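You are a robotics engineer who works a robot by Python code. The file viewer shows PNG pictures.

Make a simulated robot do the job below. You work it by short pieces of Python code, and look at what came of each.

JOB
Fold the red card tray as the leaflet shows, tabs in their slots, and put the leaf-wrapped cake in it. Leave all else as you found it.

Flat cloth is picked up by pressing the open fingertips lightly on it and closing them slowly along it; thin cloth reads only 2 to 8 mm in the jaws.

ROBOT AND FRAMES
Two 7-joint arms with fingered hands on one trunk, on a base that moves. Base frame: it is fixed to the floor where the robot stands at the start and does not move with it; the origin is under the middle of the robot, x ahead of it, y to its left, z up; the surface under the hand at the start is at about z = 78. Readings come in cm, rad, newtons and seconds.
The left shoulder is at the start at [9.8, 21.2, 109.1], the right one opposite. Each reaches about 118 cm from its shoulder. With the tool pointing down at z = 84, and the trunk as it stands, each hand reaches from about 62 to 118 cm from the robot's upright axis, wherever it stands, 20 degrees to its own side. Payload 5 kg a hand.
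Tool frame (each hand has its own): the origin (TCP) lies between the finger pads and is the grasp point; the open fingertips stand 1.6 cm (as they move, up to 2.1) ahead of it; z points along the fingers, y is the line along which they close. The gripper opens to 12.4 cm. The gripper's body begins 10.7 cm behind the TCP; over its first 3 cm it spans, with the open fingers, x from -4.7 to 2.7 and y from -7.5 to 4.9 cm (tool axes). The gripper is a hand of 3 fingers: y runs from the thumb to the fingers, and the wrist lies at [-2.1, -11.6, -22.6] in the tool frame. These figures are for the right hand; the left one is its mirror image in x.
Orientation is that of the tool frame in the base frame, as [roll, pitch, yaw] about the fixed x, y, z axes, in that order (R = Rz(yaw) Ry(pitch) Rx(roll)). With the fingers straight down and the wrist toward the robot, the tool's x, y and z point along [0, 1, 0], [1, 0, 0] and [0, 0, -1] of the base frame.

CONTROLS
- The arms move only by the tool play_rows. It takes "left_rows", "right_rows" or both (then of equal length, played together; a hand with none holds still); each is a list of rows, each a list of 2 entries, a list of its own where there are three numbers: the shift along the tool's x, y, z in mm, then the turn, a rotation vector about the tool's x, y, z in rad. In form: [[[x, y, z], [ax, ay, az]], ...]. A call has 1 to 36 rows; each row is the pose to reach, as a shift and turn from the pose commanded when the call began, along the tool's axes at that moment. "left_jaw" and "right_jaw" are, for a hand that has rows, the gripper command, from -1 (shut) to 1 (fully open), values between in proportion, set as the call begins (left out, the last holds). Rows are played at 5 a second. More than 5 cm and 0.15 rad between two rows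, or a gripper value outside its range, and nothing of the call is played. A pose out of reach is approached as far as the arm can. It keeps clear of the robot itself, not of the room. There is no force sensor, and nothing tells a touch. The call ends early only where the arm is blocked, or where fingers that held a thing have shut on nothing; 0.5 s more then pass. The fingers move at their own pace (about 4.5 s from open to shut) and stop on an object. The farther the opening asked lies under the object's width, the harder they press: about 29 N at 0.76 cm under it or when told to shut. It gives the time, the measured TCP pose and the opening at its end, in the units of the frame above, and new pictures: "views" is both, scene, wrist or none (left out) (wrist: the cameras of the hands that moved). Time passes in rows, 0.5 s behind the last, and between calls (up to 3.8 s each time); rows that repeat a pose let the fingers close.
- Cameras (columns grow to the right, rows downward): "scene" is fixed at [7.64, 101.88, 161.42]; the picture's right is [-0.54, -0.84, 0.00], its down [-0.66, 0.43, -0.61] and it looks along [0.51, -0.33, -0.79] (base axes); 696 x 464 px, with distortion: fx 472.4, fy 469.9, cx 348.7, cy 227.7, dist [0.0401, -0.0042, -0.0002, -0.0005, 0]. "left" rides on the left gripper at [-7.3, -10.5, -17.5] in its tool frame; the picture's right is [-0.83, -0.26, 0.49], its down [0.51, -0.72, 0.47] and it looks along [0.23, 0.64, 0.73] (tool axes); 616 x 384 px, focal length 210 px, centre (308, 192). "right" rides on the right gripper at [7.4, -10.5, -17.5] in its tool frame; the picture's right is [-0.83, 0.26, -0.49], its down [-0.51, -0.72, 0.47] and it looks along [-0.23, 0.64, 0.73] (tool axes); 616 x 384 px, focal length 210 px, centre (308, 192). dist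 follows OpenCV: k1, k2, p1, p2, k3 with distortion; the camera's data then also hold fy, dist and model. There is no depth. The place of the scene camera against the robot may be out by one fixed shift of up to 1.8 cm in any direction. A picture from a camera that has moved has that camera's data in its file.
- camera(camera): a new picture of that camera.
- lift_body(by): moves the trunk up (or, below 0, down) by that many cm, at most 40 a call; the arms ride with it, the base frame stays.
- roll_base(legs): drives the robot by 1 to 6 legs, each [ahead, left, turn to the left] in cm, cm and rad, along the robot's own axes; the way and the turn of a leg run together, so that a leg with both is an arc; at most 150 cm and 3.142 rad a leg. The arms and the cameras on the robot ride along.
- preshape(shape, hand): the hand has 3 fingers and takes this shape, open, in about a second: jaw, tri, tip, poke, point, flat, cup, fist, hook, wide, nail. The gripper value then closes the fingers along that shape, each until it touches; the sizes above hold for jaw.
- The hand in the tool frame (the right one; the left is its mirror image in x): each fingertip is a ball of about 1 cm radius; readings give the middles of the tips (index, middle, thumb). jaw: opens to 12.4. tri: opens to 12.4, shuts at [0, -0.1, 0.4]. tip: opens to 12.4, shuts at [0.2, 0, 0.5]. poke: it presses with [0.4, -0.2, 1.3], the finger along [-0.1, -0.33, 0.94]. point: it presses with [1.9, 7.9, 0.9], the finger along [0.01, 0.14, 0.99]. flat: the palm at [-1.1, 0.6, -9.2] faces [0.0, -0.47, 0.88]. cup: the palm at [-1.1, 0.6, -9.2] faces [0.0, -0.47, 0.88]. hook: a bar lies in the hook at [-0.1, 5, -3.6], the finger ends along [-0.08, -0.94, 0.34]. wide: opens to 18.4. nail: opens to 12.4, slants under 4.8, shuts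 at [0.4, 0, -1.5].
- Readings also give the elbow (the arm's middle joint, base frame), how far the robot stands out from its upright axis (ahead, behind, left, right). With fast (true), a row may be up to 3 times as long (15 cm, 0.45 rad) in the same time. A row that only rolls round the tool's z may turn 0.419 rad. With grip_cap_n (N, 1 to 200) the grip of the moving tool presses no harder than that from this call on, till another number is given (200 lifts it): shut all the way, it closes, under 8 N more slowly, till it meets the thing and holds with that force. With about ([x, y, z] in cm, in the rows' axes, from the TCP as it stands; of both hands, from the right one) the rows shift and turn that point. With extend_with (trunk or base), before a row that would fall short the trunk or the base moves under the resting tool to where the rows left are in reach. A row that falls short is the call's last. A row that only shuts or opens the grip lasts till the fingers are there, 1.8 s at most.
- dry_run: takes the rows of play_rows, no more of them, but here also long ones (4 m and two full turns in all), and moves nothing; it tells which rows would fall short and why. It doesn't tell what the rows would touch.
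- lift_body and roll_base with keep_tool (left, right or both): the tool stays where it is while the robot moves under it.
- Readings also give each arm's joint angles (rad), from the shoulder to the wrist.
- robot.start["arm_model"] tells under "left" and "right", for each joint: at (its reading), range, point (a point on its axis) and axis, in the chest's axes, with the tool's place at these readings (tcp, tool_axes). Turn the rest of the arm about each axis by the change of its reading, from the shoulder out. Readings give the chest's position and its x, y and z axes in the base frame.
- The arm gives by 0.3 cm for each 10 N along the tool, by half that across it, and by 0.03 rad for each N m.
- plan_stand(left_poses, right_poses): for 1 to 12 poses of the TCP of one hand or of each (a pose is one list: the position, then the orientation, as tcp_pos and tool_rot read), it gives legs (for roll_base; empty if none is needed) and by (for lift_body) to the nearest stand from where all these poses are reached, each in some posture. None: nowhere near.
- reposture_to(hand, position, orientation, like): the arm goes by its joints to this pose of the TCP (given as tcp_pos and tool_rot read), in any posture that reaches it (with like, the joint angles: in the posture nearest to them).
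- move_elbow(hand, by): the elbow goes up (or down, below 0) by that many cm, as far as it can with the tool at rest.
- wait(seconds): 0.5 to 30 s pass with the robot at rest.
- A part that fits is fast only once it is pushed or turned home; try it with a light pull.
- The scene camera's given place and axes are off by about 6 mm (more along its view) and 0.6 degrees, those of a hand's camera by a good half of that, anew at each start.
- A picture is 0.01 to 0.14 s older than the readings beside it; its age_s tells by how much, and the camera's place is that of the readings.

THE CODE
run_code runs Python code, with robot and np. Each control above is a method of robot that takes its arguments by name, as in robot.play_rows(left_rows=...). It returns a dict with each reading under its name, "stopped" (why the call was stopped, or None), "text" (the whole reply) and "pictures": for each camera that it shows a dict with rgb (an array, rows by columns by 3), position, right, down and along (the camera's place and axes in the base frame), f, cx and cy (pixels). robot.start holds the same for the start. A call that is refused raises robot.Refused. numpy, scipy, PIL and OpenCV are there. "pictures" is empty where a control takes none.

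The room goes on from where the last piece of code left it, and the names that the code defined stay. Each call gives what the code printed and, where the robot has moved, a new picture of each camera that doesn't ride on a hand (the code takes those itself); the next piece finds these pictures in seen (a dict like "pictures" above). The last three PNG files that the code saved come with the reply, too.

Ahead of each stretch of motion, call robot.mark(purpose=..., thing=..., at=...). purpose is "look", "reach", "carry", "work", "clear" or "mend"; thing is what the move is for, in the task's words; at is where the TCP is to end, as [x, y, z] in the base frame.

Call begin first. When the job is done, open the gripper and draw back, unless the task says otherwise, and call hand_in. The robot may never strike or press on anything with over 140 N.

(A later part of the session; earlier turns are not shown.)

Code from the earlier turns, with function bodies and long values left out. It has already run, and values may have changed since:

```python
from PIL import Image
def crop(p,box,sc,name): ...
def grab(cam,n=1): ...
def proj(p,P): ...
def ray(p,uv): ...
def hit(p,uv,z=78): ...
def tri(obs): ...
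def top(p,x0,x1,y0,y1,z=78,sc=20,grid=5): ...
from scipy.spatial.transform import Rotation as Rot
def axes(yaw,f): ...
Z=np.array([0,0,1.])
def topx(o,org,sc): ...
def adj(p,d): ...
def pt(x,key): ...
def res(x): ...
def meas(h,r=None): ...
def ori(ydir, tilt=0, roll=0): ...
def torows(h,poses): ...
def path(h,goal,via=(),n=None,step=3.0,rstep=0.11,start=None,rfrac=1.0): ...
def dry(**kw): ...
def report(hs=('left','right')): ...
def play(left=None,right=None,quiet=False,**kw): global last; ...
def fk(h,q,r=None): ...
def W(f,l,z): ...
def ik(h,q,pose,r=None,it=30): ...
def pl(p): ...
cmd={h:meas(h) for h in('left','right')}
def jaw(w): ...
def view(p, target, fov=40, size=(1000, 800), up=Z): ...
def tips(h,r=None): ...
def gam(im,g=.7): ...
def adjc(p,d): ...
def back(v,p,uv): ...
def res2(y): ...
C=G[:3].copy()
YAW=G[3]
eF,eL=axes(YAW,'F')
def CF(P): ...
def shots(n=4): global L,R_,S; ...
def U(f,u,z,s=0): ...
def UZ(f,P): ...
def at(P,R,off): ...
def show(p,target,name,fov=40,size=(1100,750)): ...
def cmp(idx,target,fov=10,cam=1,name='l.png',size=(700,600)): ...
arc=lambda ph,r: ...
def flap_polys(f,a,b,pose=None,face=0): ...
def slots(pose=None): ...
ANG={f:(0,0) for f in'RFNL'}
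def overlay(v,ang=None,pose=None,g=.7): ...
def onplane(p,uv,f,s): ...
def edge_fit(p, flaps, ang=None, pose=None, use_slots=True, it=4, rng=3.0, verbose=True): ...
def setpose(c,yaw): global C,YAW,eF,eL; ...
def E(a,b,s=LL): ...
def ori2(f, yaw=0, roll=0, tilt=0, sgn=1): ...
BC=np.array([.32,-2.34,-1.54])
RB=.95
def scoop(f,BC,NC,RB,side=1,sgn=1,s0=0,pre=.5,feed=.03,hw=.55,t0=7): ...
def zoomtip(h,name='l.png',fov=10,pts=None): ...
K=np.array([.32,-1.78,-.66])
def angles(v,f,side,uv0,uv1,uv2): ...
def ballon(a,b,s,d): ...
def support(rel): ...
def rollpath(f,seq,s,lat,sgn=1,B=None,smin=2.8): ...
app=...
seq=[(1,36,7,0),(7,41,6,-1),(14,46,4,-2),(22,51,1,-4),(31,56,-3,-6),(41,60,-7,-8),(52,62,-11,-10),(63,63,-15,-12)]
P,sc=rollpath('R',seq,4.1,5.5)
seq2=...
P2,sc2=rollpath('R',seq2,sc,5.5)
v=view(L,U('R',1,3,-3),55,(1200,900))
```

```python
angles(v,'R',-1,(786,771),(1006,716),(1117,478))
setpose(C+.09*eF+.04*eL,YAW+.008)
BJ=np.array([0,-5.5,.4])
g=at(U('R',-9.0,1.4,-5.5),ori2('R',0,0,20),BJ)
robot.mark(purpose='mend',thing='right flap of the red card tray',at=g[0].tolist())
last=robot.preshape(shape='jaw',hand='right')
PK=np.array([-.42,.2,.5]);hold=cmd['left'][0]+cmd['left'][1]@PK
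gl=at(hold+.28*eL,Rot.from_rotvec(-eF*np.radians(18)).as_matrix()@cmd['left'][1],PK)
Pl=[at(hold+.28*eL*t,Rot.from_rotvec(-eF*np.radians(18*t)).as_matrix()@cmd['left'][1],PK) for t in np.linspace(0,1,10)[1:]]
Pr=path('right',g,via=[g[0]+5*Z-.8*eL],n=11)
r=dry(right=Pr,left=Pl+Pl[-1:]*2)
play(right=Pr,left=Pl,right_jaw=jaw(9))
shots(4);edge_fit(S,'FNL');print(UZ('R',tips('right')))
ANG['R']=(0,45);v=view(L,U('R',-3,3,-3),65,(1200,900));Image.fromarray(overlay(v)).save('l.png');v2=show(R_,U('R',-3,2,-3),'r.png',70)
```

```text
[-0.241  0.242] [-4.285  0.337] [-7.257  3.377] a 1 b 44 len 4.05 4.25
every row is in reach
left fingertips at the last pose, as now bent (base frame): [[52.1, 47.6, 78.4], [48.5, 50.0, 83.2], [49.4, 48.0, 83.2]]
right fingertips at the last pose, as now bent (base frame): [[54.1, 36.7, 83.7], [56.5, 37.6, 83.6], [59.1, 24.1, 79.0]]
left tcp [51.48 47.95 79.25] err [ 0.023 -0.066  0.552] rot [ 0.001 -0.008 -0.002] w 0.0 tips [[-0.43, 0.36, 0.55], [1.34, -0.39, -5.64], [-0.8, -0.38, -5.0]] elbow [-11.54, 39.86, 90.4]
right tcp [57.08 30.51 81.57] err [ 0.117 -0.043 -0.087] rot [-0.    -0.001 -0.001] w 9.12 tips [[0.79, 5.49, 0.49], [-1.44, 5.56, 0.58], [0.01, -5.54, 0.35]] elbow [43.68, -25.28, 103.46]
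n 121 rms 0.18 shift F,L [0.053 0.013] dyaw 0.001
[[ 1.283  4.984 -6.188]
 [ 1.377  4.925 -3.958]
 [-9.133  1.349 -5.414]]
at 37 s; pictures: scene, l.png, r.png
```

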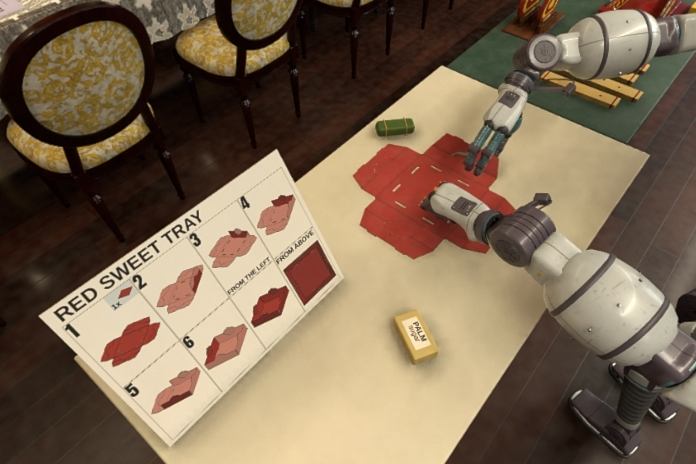

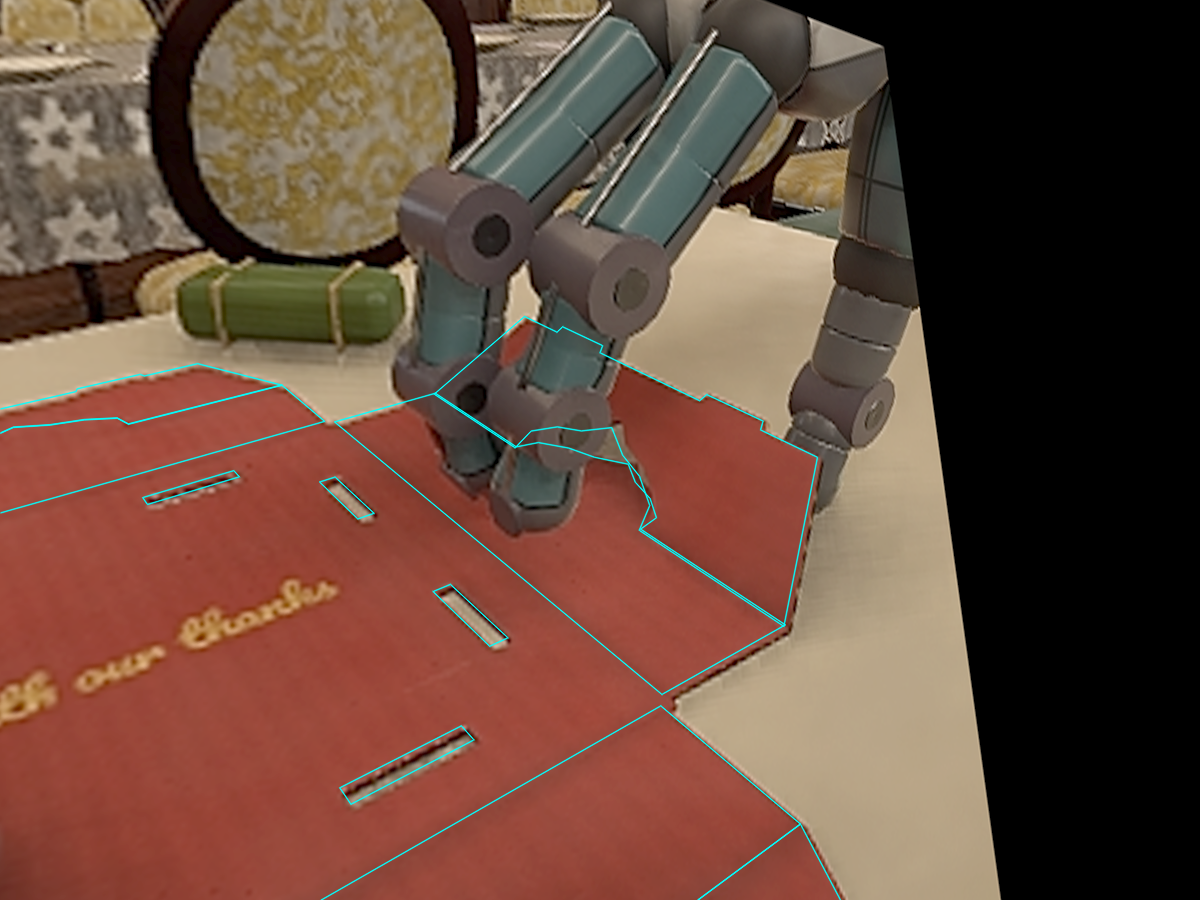

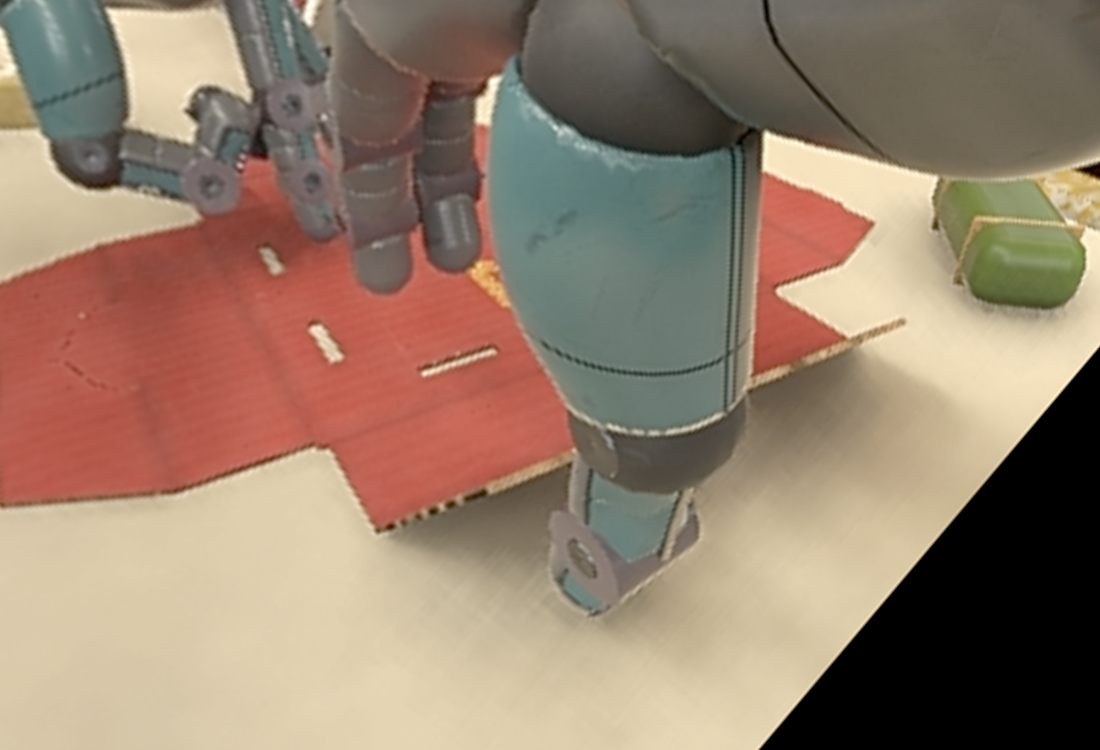

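```python
BJ=np.array([0,-5.5,.45])
def TP(f,seq,lat,B,sgn=1,roll=0):return [at(U(f,u,z,lat),ori2(f,0,roll,t,sgn),B) for u,z,t in seq]
P=TP('R',[(-8.1,1.35,20),(-7.1,1.35,20),(-6.3,1.45,20),(-5.75,1.8,20),(-5.25,2.5,20),(-4.65,3.25,20),(-3.95,3.95,20)],-5.5,BJ)
robot.mark(purpose='work',thing='right wall of the red card tray',at=P[-1][0].tolist())
play(right=P)
shots(4);edge_fit(S,'FNL');print(UZ('R',tips('right')))
v=view(L,U('R',-1,3,-4),65,(1200,900));Image.fromarray(overlay(v)).save('l.png');v2=show(R_,U('R',-1,3,-5),'r.png',70)
```

```text
right tcp [55.55 35.19 84.14] err [ 0.106 -0.162 -0.114] rot [-0.003 -0.001 -0.003] w 9.08 tips [[0.79, 5.49, 0.49], [-1.44, 5.56, 0.58], [-0.02, -5.71, 0.35]] elbow [44.7, -22.14, 104.53]
n 121 rms 0.18 shift F,L [0.051 0.022] dyaw 0.0008
[[ 6.212  7.539 -6.222]
 [ 6.302  7.478 -3.992]
 [-4.376  3.876 -5.443]]
at 39 s; pictures: scene, l.png, r.png
```

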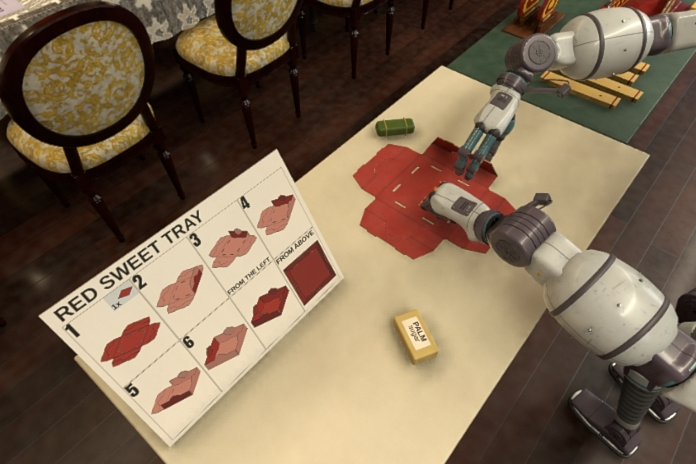

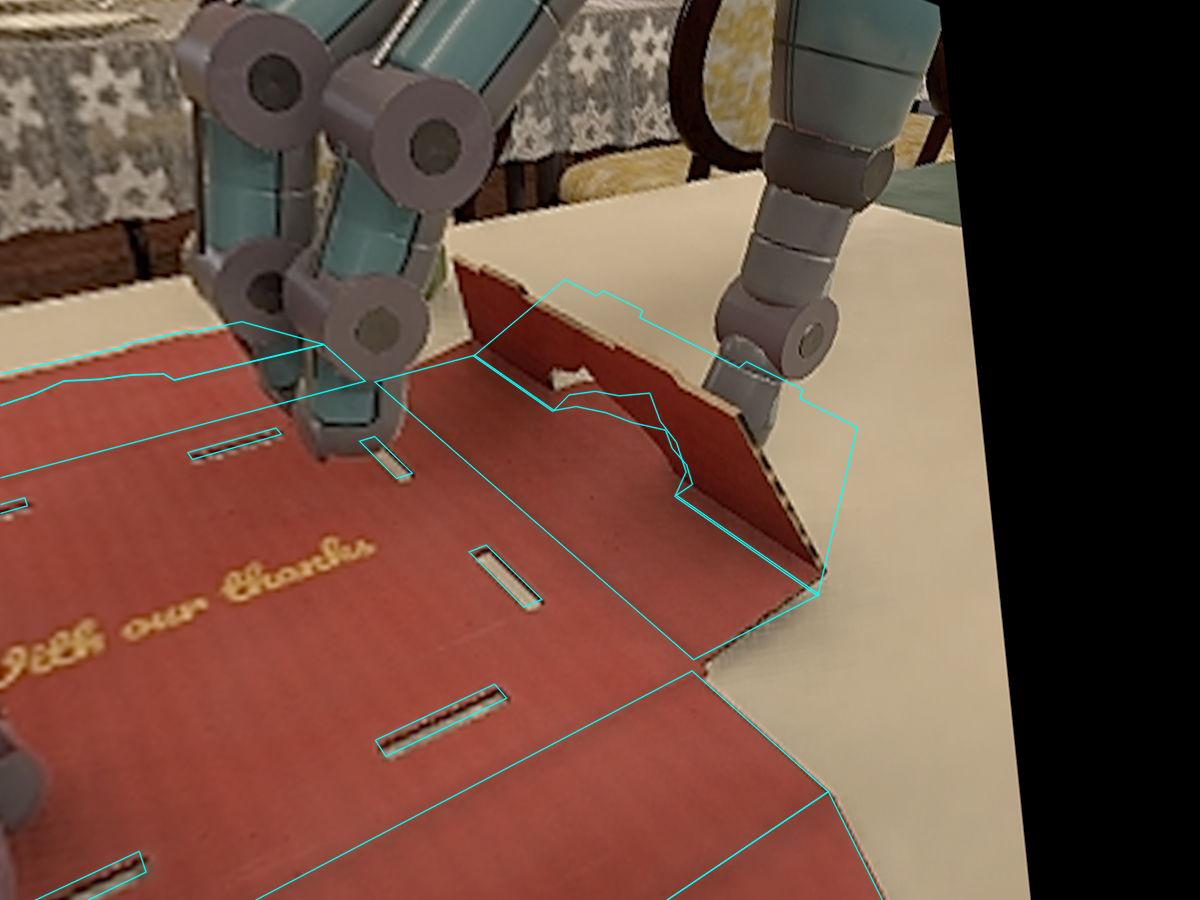

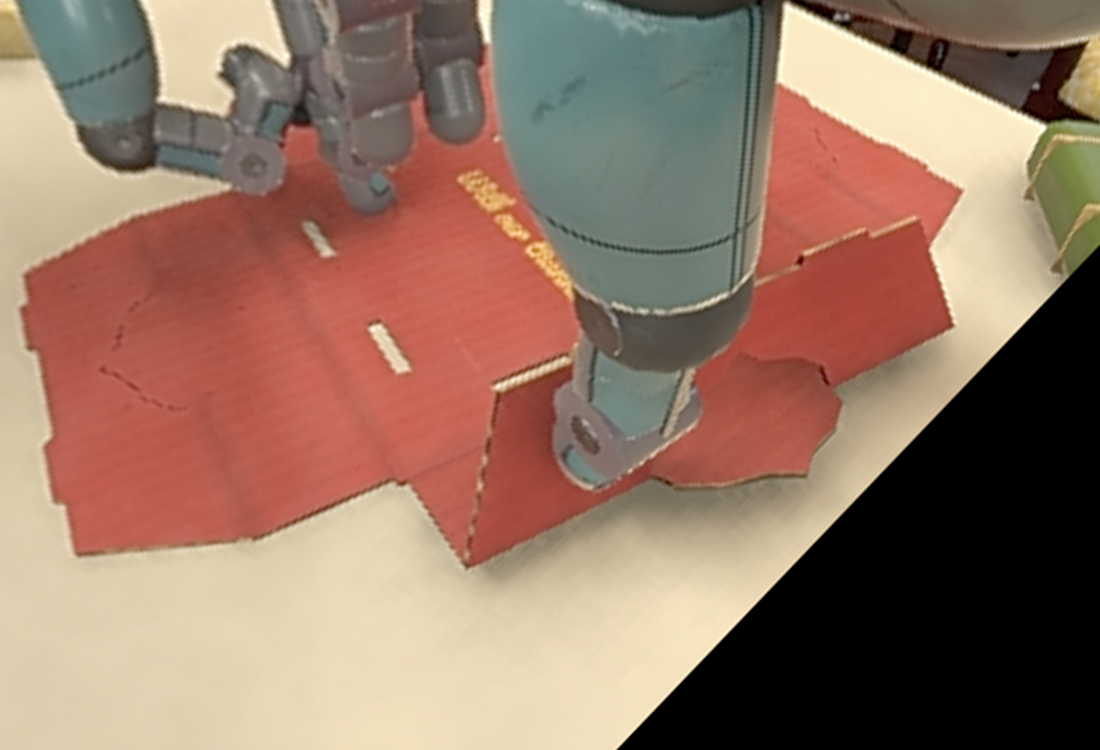

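```python
angles(v,'R',-1,(706,664),(826,572),(741,413))
P=[]
for i in range(1,18):
    t=i*.2;k=min(1,i/6);k2=min(1,i/12)
    P.append(at(U('R',-3.95-1.3*k,3.95-1.05*k,-5.3),ori2('R',0,0,20*(1-k2)),np.array([0,-5.5+4.45*min(1,t/3),.45])))
robot.mark(purpose='reach',thing='right flap of the red card tray',at=P[-1][0].tolist())
play(right=P,right_jaw=-1,grip_cap_n=15)
shots(4);edge_fit(S,'FNL');print(UZ('R',tips('right')))
ANG['R']=(3,87);v=view(L,U('R',-1,3,-4),65,(1200,900));Image.fromarray(overlay(v)).save('l.png');v2=show(R_,U('R',-3,3,-5),'r.png',60)
```

```text
[-0.429 -0.277] [-4.377  0.738] [-2.848  4.928] a 14 b 96 len 4.08 4.46
right tcp [57.3  30.31 81.34] err [ 0.077 -0.083 -0.01 ] rot [0.001 0.001 0.   ] w 1.38 tips [[0.96, 0.53, 0.52], [-1.62, 0.49, 0.55], [0.15, -3.37, 0.43]] elbow [47.78, -21.4, 110.28]
n 121 rms 0.18 shift F,L [0.05 0.02] dyaw 0.0008
[[-3.772  2.822 -6.212]
 [-3.811  2.789 -3.632]
 [-7.672  2.905 -5.402]]
at 44 s; pictures: scene, l.png, r.png
```

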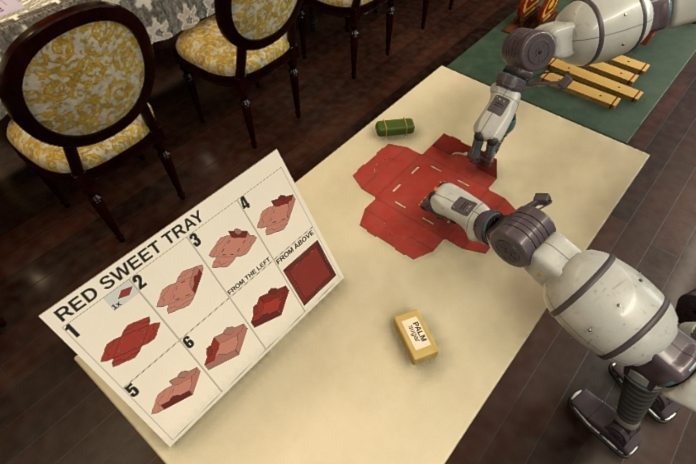

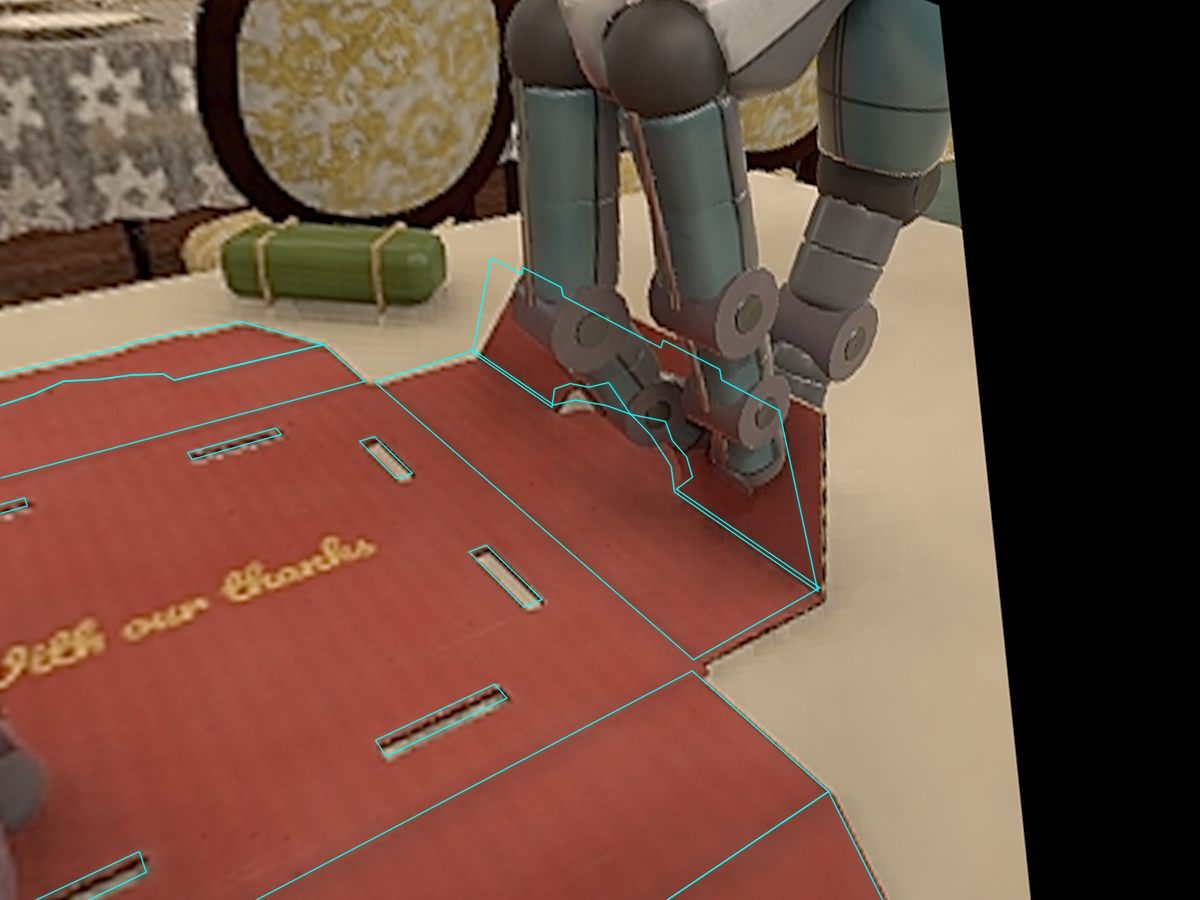

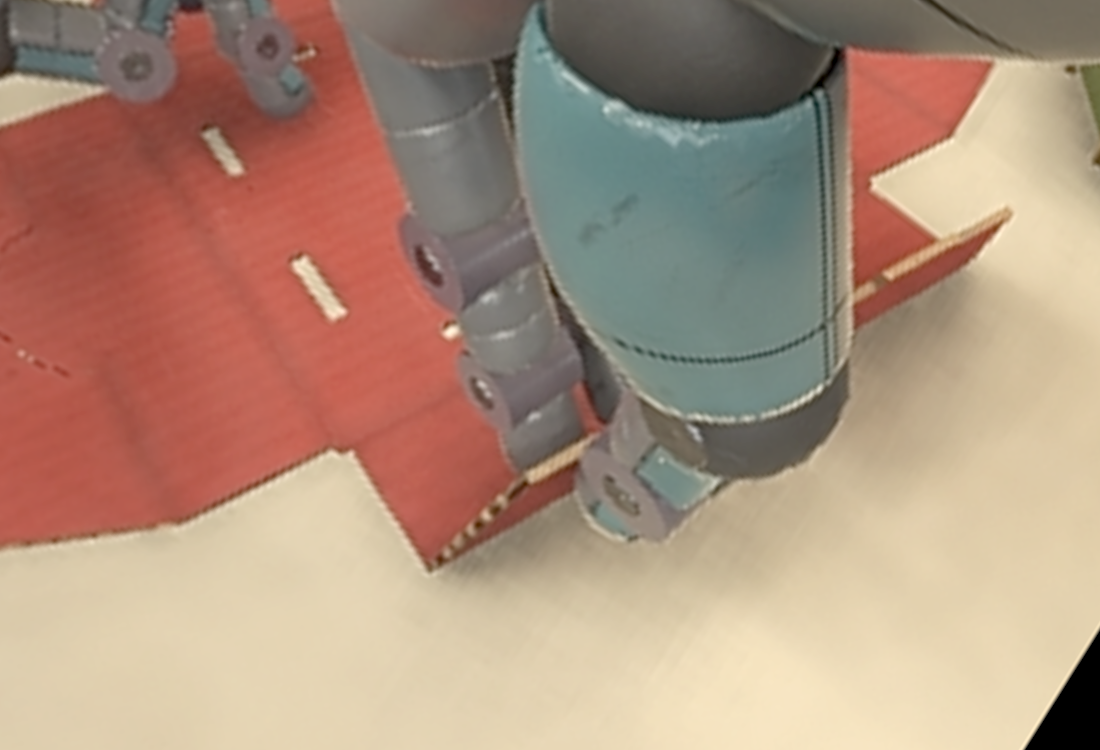

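```python
angles(v,'R',-1,(706,664),(823,599),(824,412))
last=robot.wait(seconds=1);report(['right'])
shots(4);print(UZ('R',tips('right')))
v=view(L,U('R',-3,3,-4),45,(1000,750));Image.fromarray(overlay(v)).save('l.png');v2=show(R_,U('R',-4,3,-5),'r.png',45)
```

```text
[-0.427 -0.277] [-4.418 -0.156] [-5.847  4.054] a 2 b 70 len 3.99 4.45
right tcp [57.37 30.26 81.54] err [ 0.147 -0.133  0.19 ] rot [ 0.002  0.002 -0.001] w 0.12 tips [[0.89, -0.25, 0.36], [-1.5, -0.05, 0.33], [0.14, -2.15, 0.26]] elbow [47.78, -21.4, 110.28]
[[-4.619  3.18  -6.091]
 [-4.422  3.208 -3.701]
 [-6.52   3.275 -5.342]]
at 45 s; pictures: scene, l.png, r.png
```

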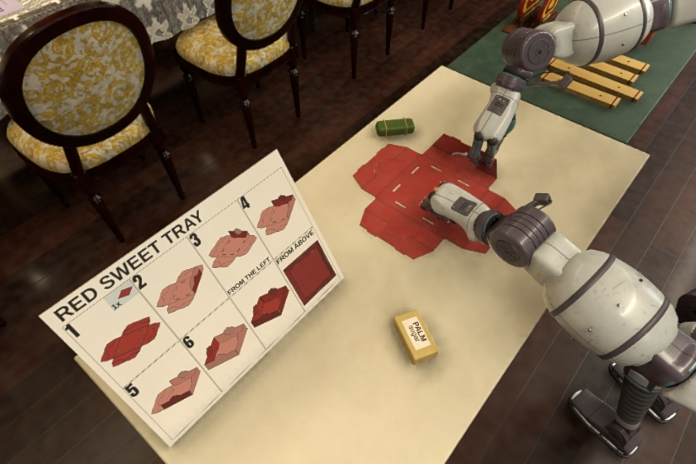

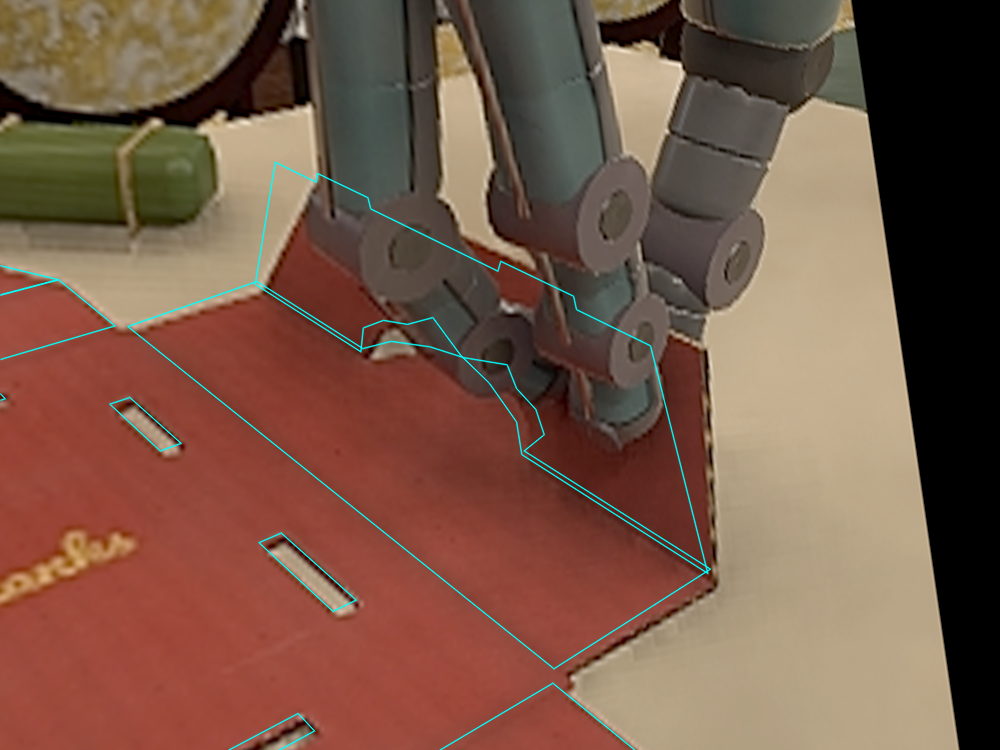

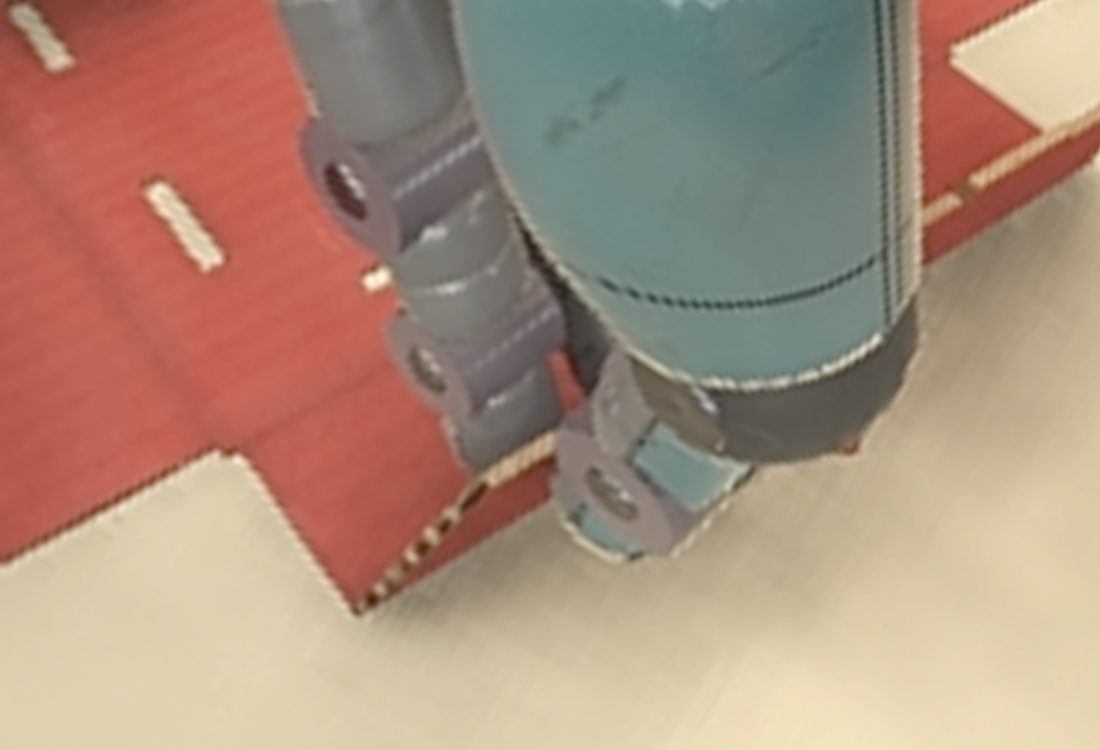

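```python
GP=np.array([0,-1.15,.2])
p,R=cmd['right'];print(UZ('R',p+R@GP),E(0,70,3.35))
P=TP('R',[(*E(a,b,3.35),t) for a,b,t in[(6,69,-1),(15,67,-3),(26,65,-6),(38,62,-10),(50,59,-14),(62,56,-19),(72,54,-23),(78,52,-26)]],-5.3,GP)
r=dry(right=P)
if 'every row' in r['text']:
    robot.mark(purpose='work',thing='right wall of the red card tray',at=P[-1][0].tolist())
    play(right=P)
    shots(4);edge_fit(S,'FNL');print(UZ('R',tips('right')))
    ANG['R']=(78,52);v=view(L,U('R',0,3,-4),65,(1200,900));Image.fromarray(overlay(v)).save('l.png');v2=show(R_,U('R',0,3,-5),'r.png',60)
```

```text
[-5.35  3.15 -5.3 ] [-5.366  3.178]
every row is in reach
right fingertips at the last pose, as now bent (base frame): [[54.6, 36.0, 84.3], [56.8, 36.9, 84.2], [55.8, 34.7, 85.0]]
right tcp [55.37 36.44 84.25] err [ 0.137 -0.243 -0.15 ] rot [-0.002 -0.001 -0.003] w 0.06 tips [[0.91, -0.16, 0.28], [-1.5, -0.05, 0.33], [0.08, -1.99, 0.24]] elbow [47.48, -5.7, 115.36]
n 120 rms 0.19 shift F,L [0.041 0.028] dyaw -0.0022
[[ 1.86   6.069 -6.153]
 [ 1.93   5.976 -3.743]
 [ 0.232  6.91  -5.328]]
at 47 s; pictures: scene, l.png, r.png
```

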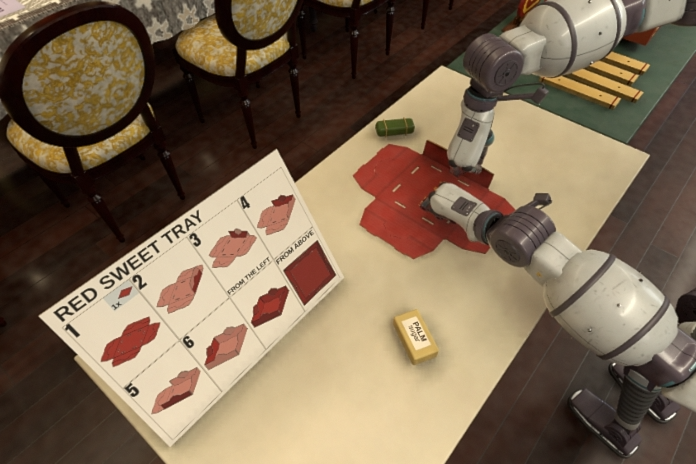

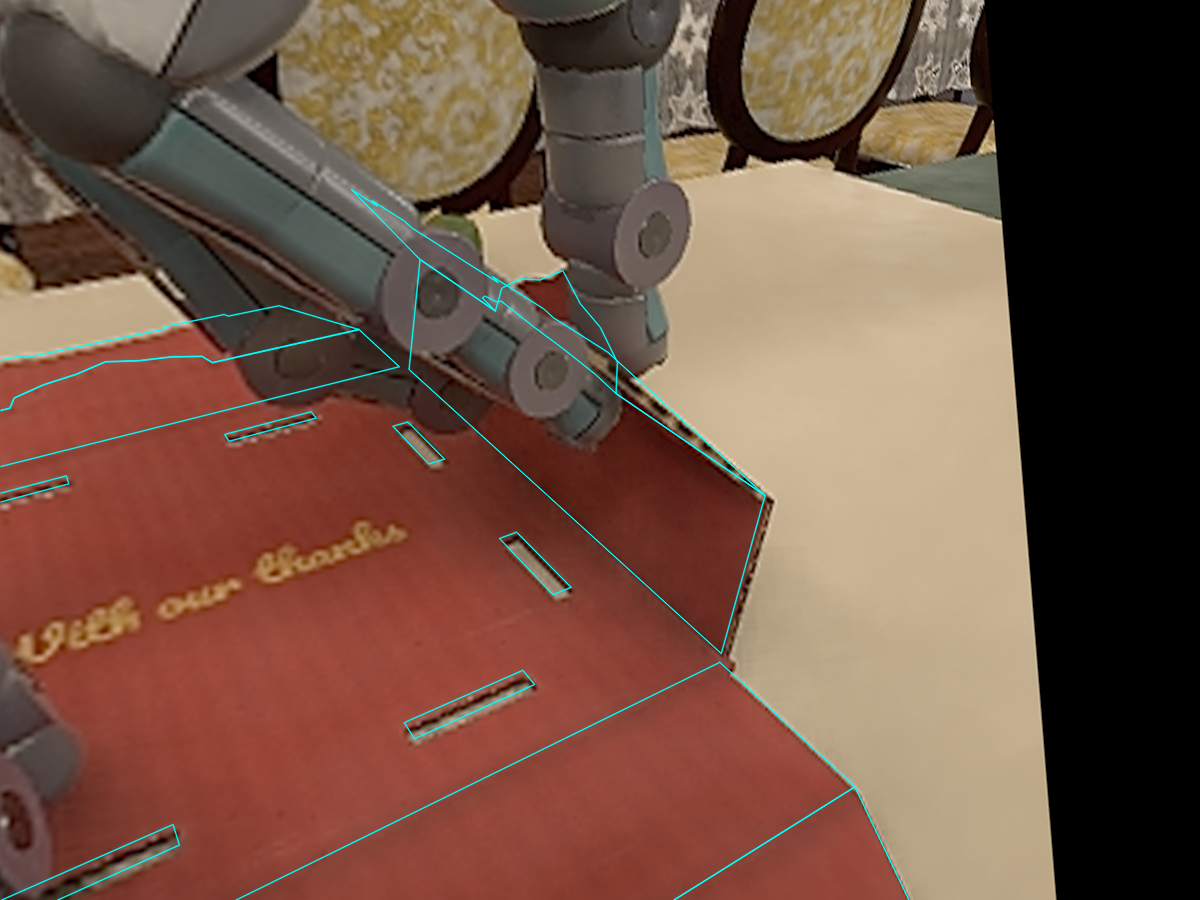

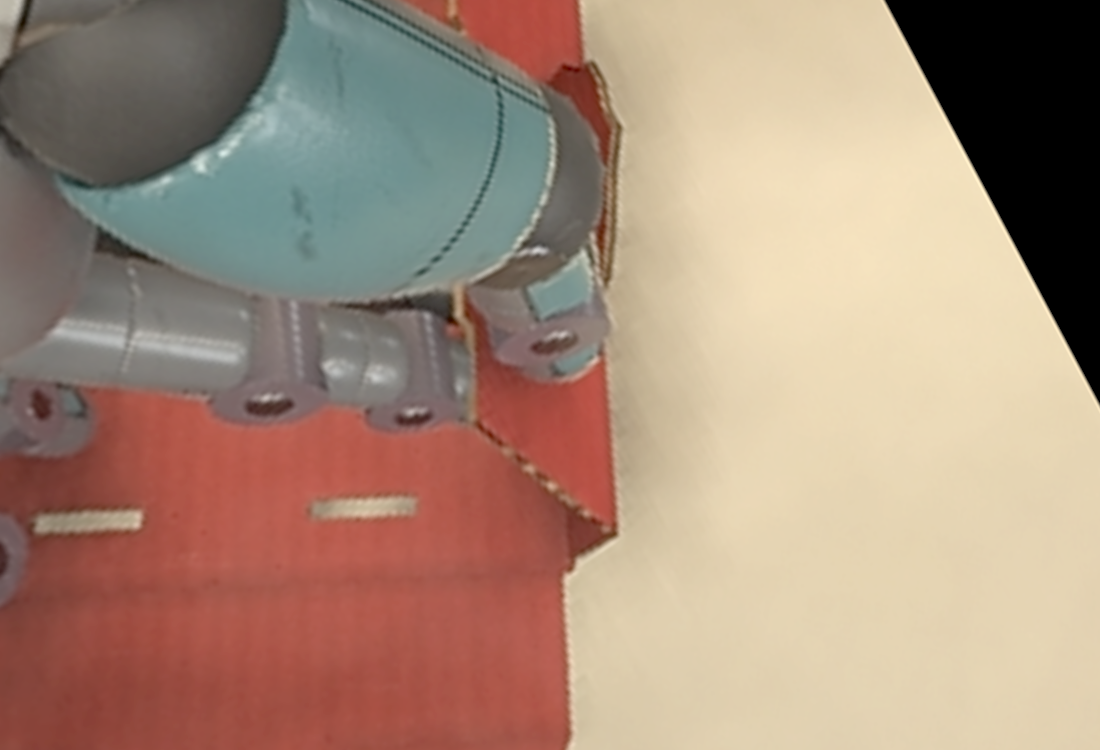

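```python
P=[]
for i in range(1,14):
    k=i/13
    P.append(at(U('R',np.interp(k,[0,.5,.75,1],[2.05,2.0,2.3,3.2]),np.interp(k,[0,.5,.75,1],[6,5.7,5.3,4.5]),-5.3),ori2('R',0,0,-26+41*k),np.array([0,-.1+4.4*min(1,i/12),.45])))
robot.mark(purpose='reach',thing='right wall of the red card tray',at=P[-1][0].tolist())
play(right=P,right_jaw=jaw(6.5))
shots(4);edge_fit(S,'FNL');print(UZ('R',tips('right')))
ANG['R']=(50,68);v=view(L,U('R',0,3,-4),65,(1200,900));Image.fromarray(overlay(v)).save('l.png');v2=view(R_,U('R',0,3,-5),60,(1200,900));Image.fromarray(overlay(v2)).save('r.png')
```

```text
right tcp [56.5  33.27 81.92] err [ 0.221 -0.107  0.098] rot [ 0.003 -0.    -0.001] w 6.48 tips [[0.88, 4.19, 0.52], [-1.48, 4.21, 0.58], [0.07, -4.37, 0.28]] elbow [43.48, -21.6, 102.54]
n 121 rms 0.18 shift F,L [0.044 0.024] dyaw -0.0019
[[ 2.942  4.513 -5.998]
 [ 2.975  4.463 -3.638]
 [-5.384  2.507 -5.194]]
at 50 s; pictures: scene, l.png, r.png
```

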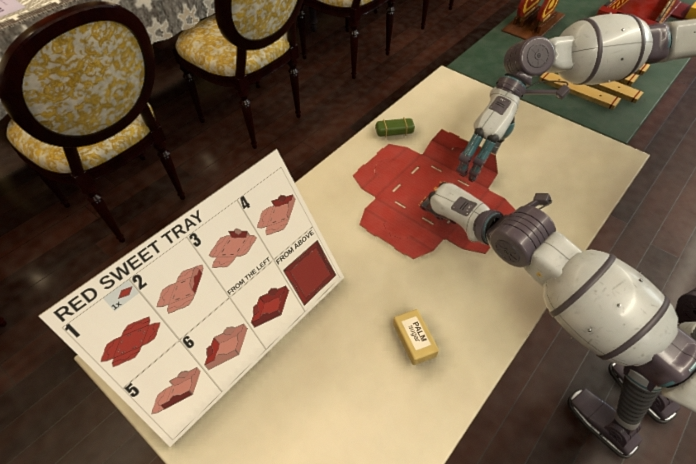

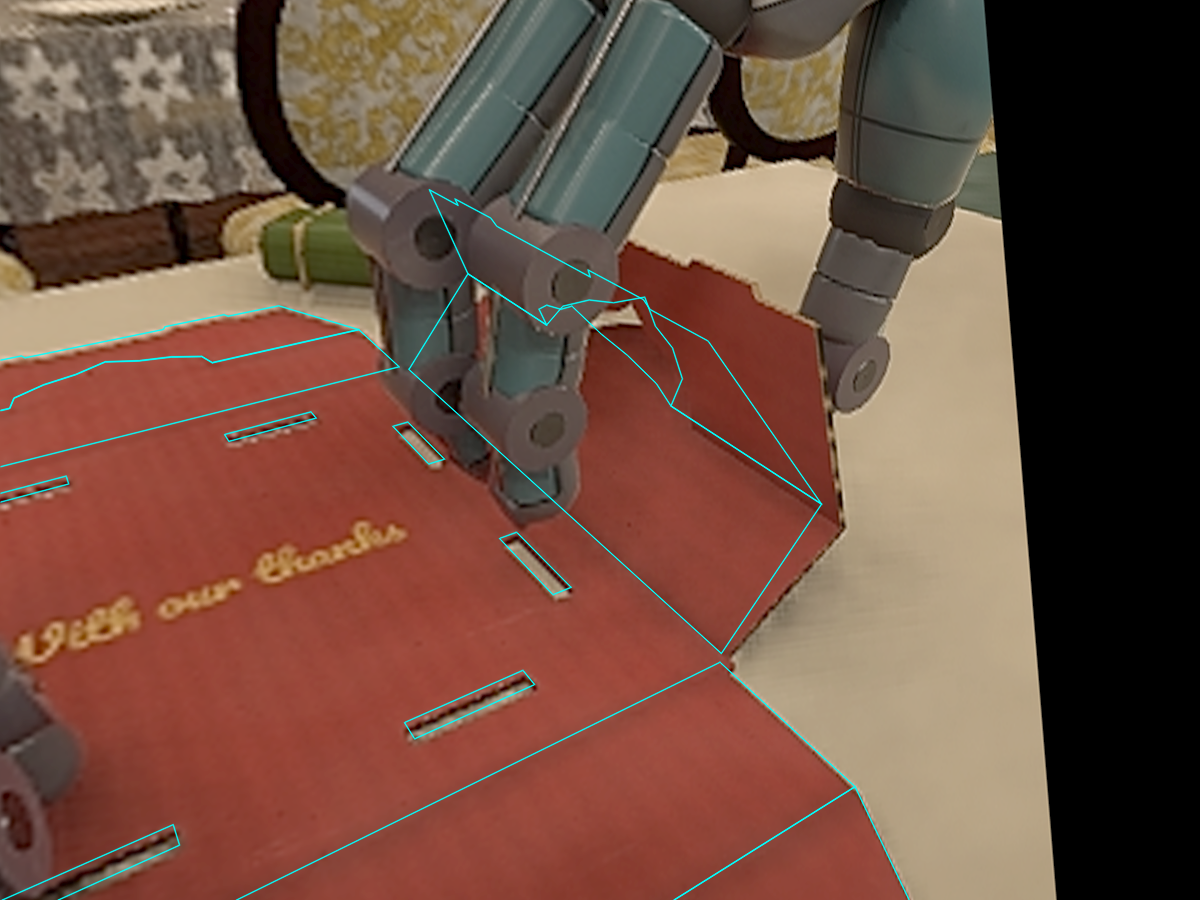

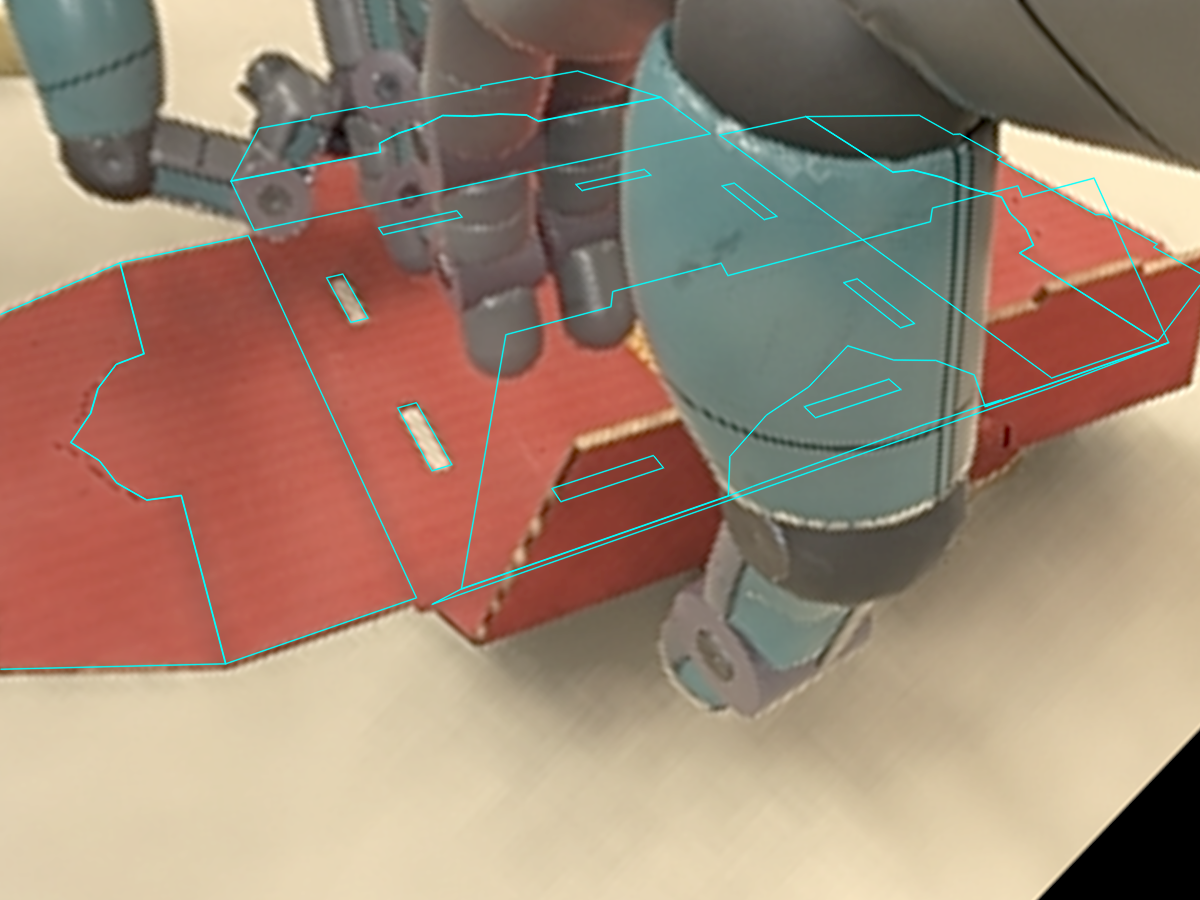

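```python
angles(v,'R',-1,(733,655),(845,527),(818,325))
BT=np.array([.05,-4.35,.42])
def onwall(a,r,d=1.03):
    a=np.radians(a);return np.array([-r*np.cos(a)-d*np.sin(a),.03+r*np.sin(a)-d*np.cos(a)])
P=TP('R',[(-4.7,1.5,15),(-4.0,1.4,15),(-3.35,2,15),(-2.6,2.5,15),(-1.75,2.85,15),(*onwall(90,3.1),15),(*onwall(105,3),14),(*onwall(120,3),13)],-5.3,BT)
robot.mark(purpose='work',thing='right wall of the red card tray',at=P[-1][0].tolist())
play(right=P)
def look(f,ang,tgt=(2,3,-4),fov=60,ef='FNL',h='right',ov=True):
    global v,v2
    shots(4)
    if ef:edge_fit(S,ef)
    print(UZ(f,tips(h)));ANG[f]=ang
    v=view(L,U(f,*tgt),fov,(1100,800));Image.fromarray(overlay(v) if ov else gam(v['rgb'])).save('l.png')
    v2=view(R_,U(f,*tgt),fov,(1100,800));Image.fromarray(overlay(v2) if ov else gam(v2['rgb'])).save('r.png')
look('R',(116,52))
```

```text
[-0.394 -0.236] [-3.677  2.227] [-3.986  6.715] a 37 b 49 len 4.1 4.5
right tcp [54.74 38.81 82.37] err [ 0.17  -0.133 -0.161] rot [ 0.001 -0.006 -0.002] w 6.47 tips [[0.88, 4.19, 0.52], [-1.48, 4.21, 0.58], [0.07, -4.37, 0.28]] elbow [43.98, -16.88, 104.05]
n 119 rms 0.18 shift F,L [0.045 0.035] dyaw -0.002
[[ 8.776  4.795 -6.003]
 [ 8.804  4.755 -3.642]
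 [ 0.377  3.119 -5.198]]
at 52 s; pictures: scene, l.png, r.png
```

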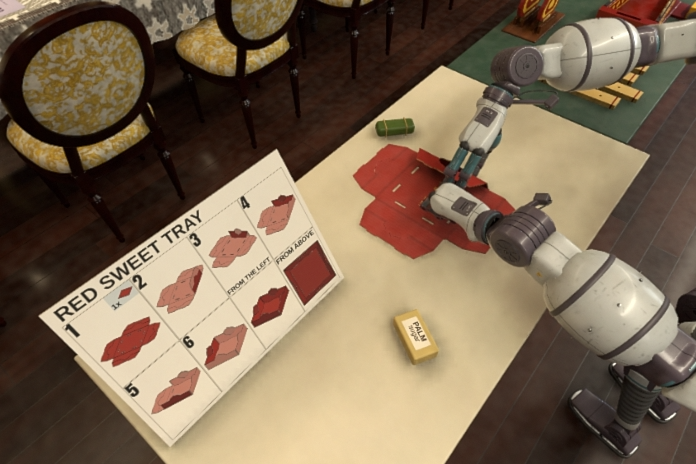

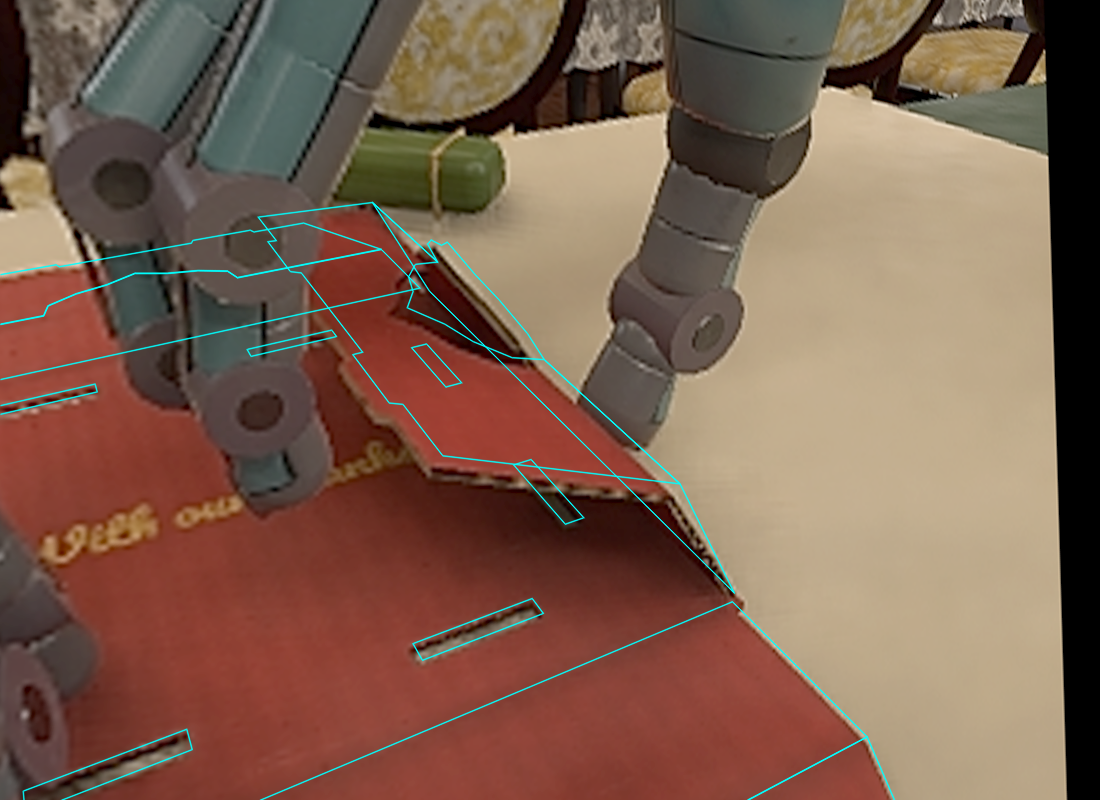

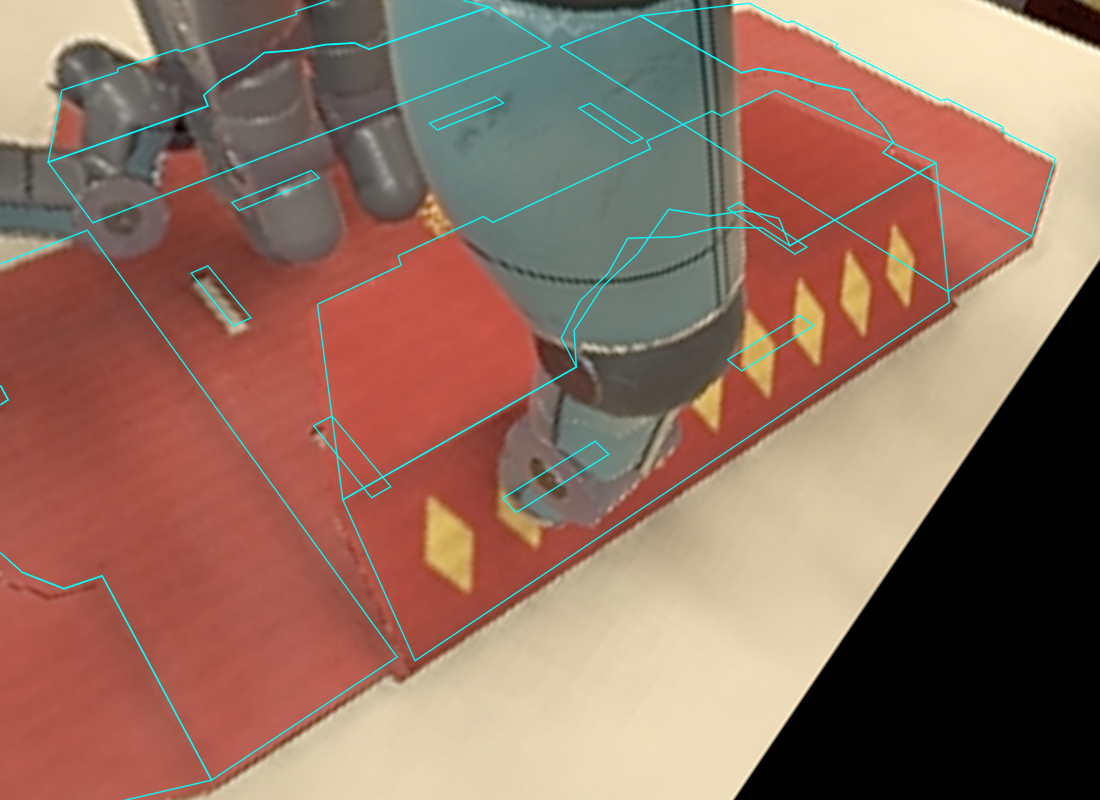

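```python
P=TP('R',[(*onwall(130,3),19),(*onwall(140,3),25)],-5.3,BT)
robot.mark(purpose='work',thing='right wall of the red card tray',at=P[-1][0].tolist())
play(right=P,quiet=True)
P=[at(U('R',*onwall(140,3),-5.3),ori2('R',0,0,25),BT+[0,1.3*k,0]) for k in np.linspace(0,1,8)[1:]]
play(right=P,right_jaw=jaw(2.7))
look('R',(140,50))
```

```text
right tcp [54.73 38.67 82.61] err [0.    0.232 0.193] rot [0.003 0.003 0.001] w 2.49 tips [[0.8, 2.3, 0.5], [-1.53, 2.23, 0.49], [0.11, -1.63, 0.16]] elbow [41.45, -18.55, 100.05]
n 121 rms 0.19 shift F,L [0.042 0.023] dyaw -0.0017
[[ 6.736  5.14  -5.981]
 [ 6.671  5.115 -3.651]
 [ 3.037  3.77  -5.29 ]]
at 55 s; pictures: scene, l.png, r.png
```

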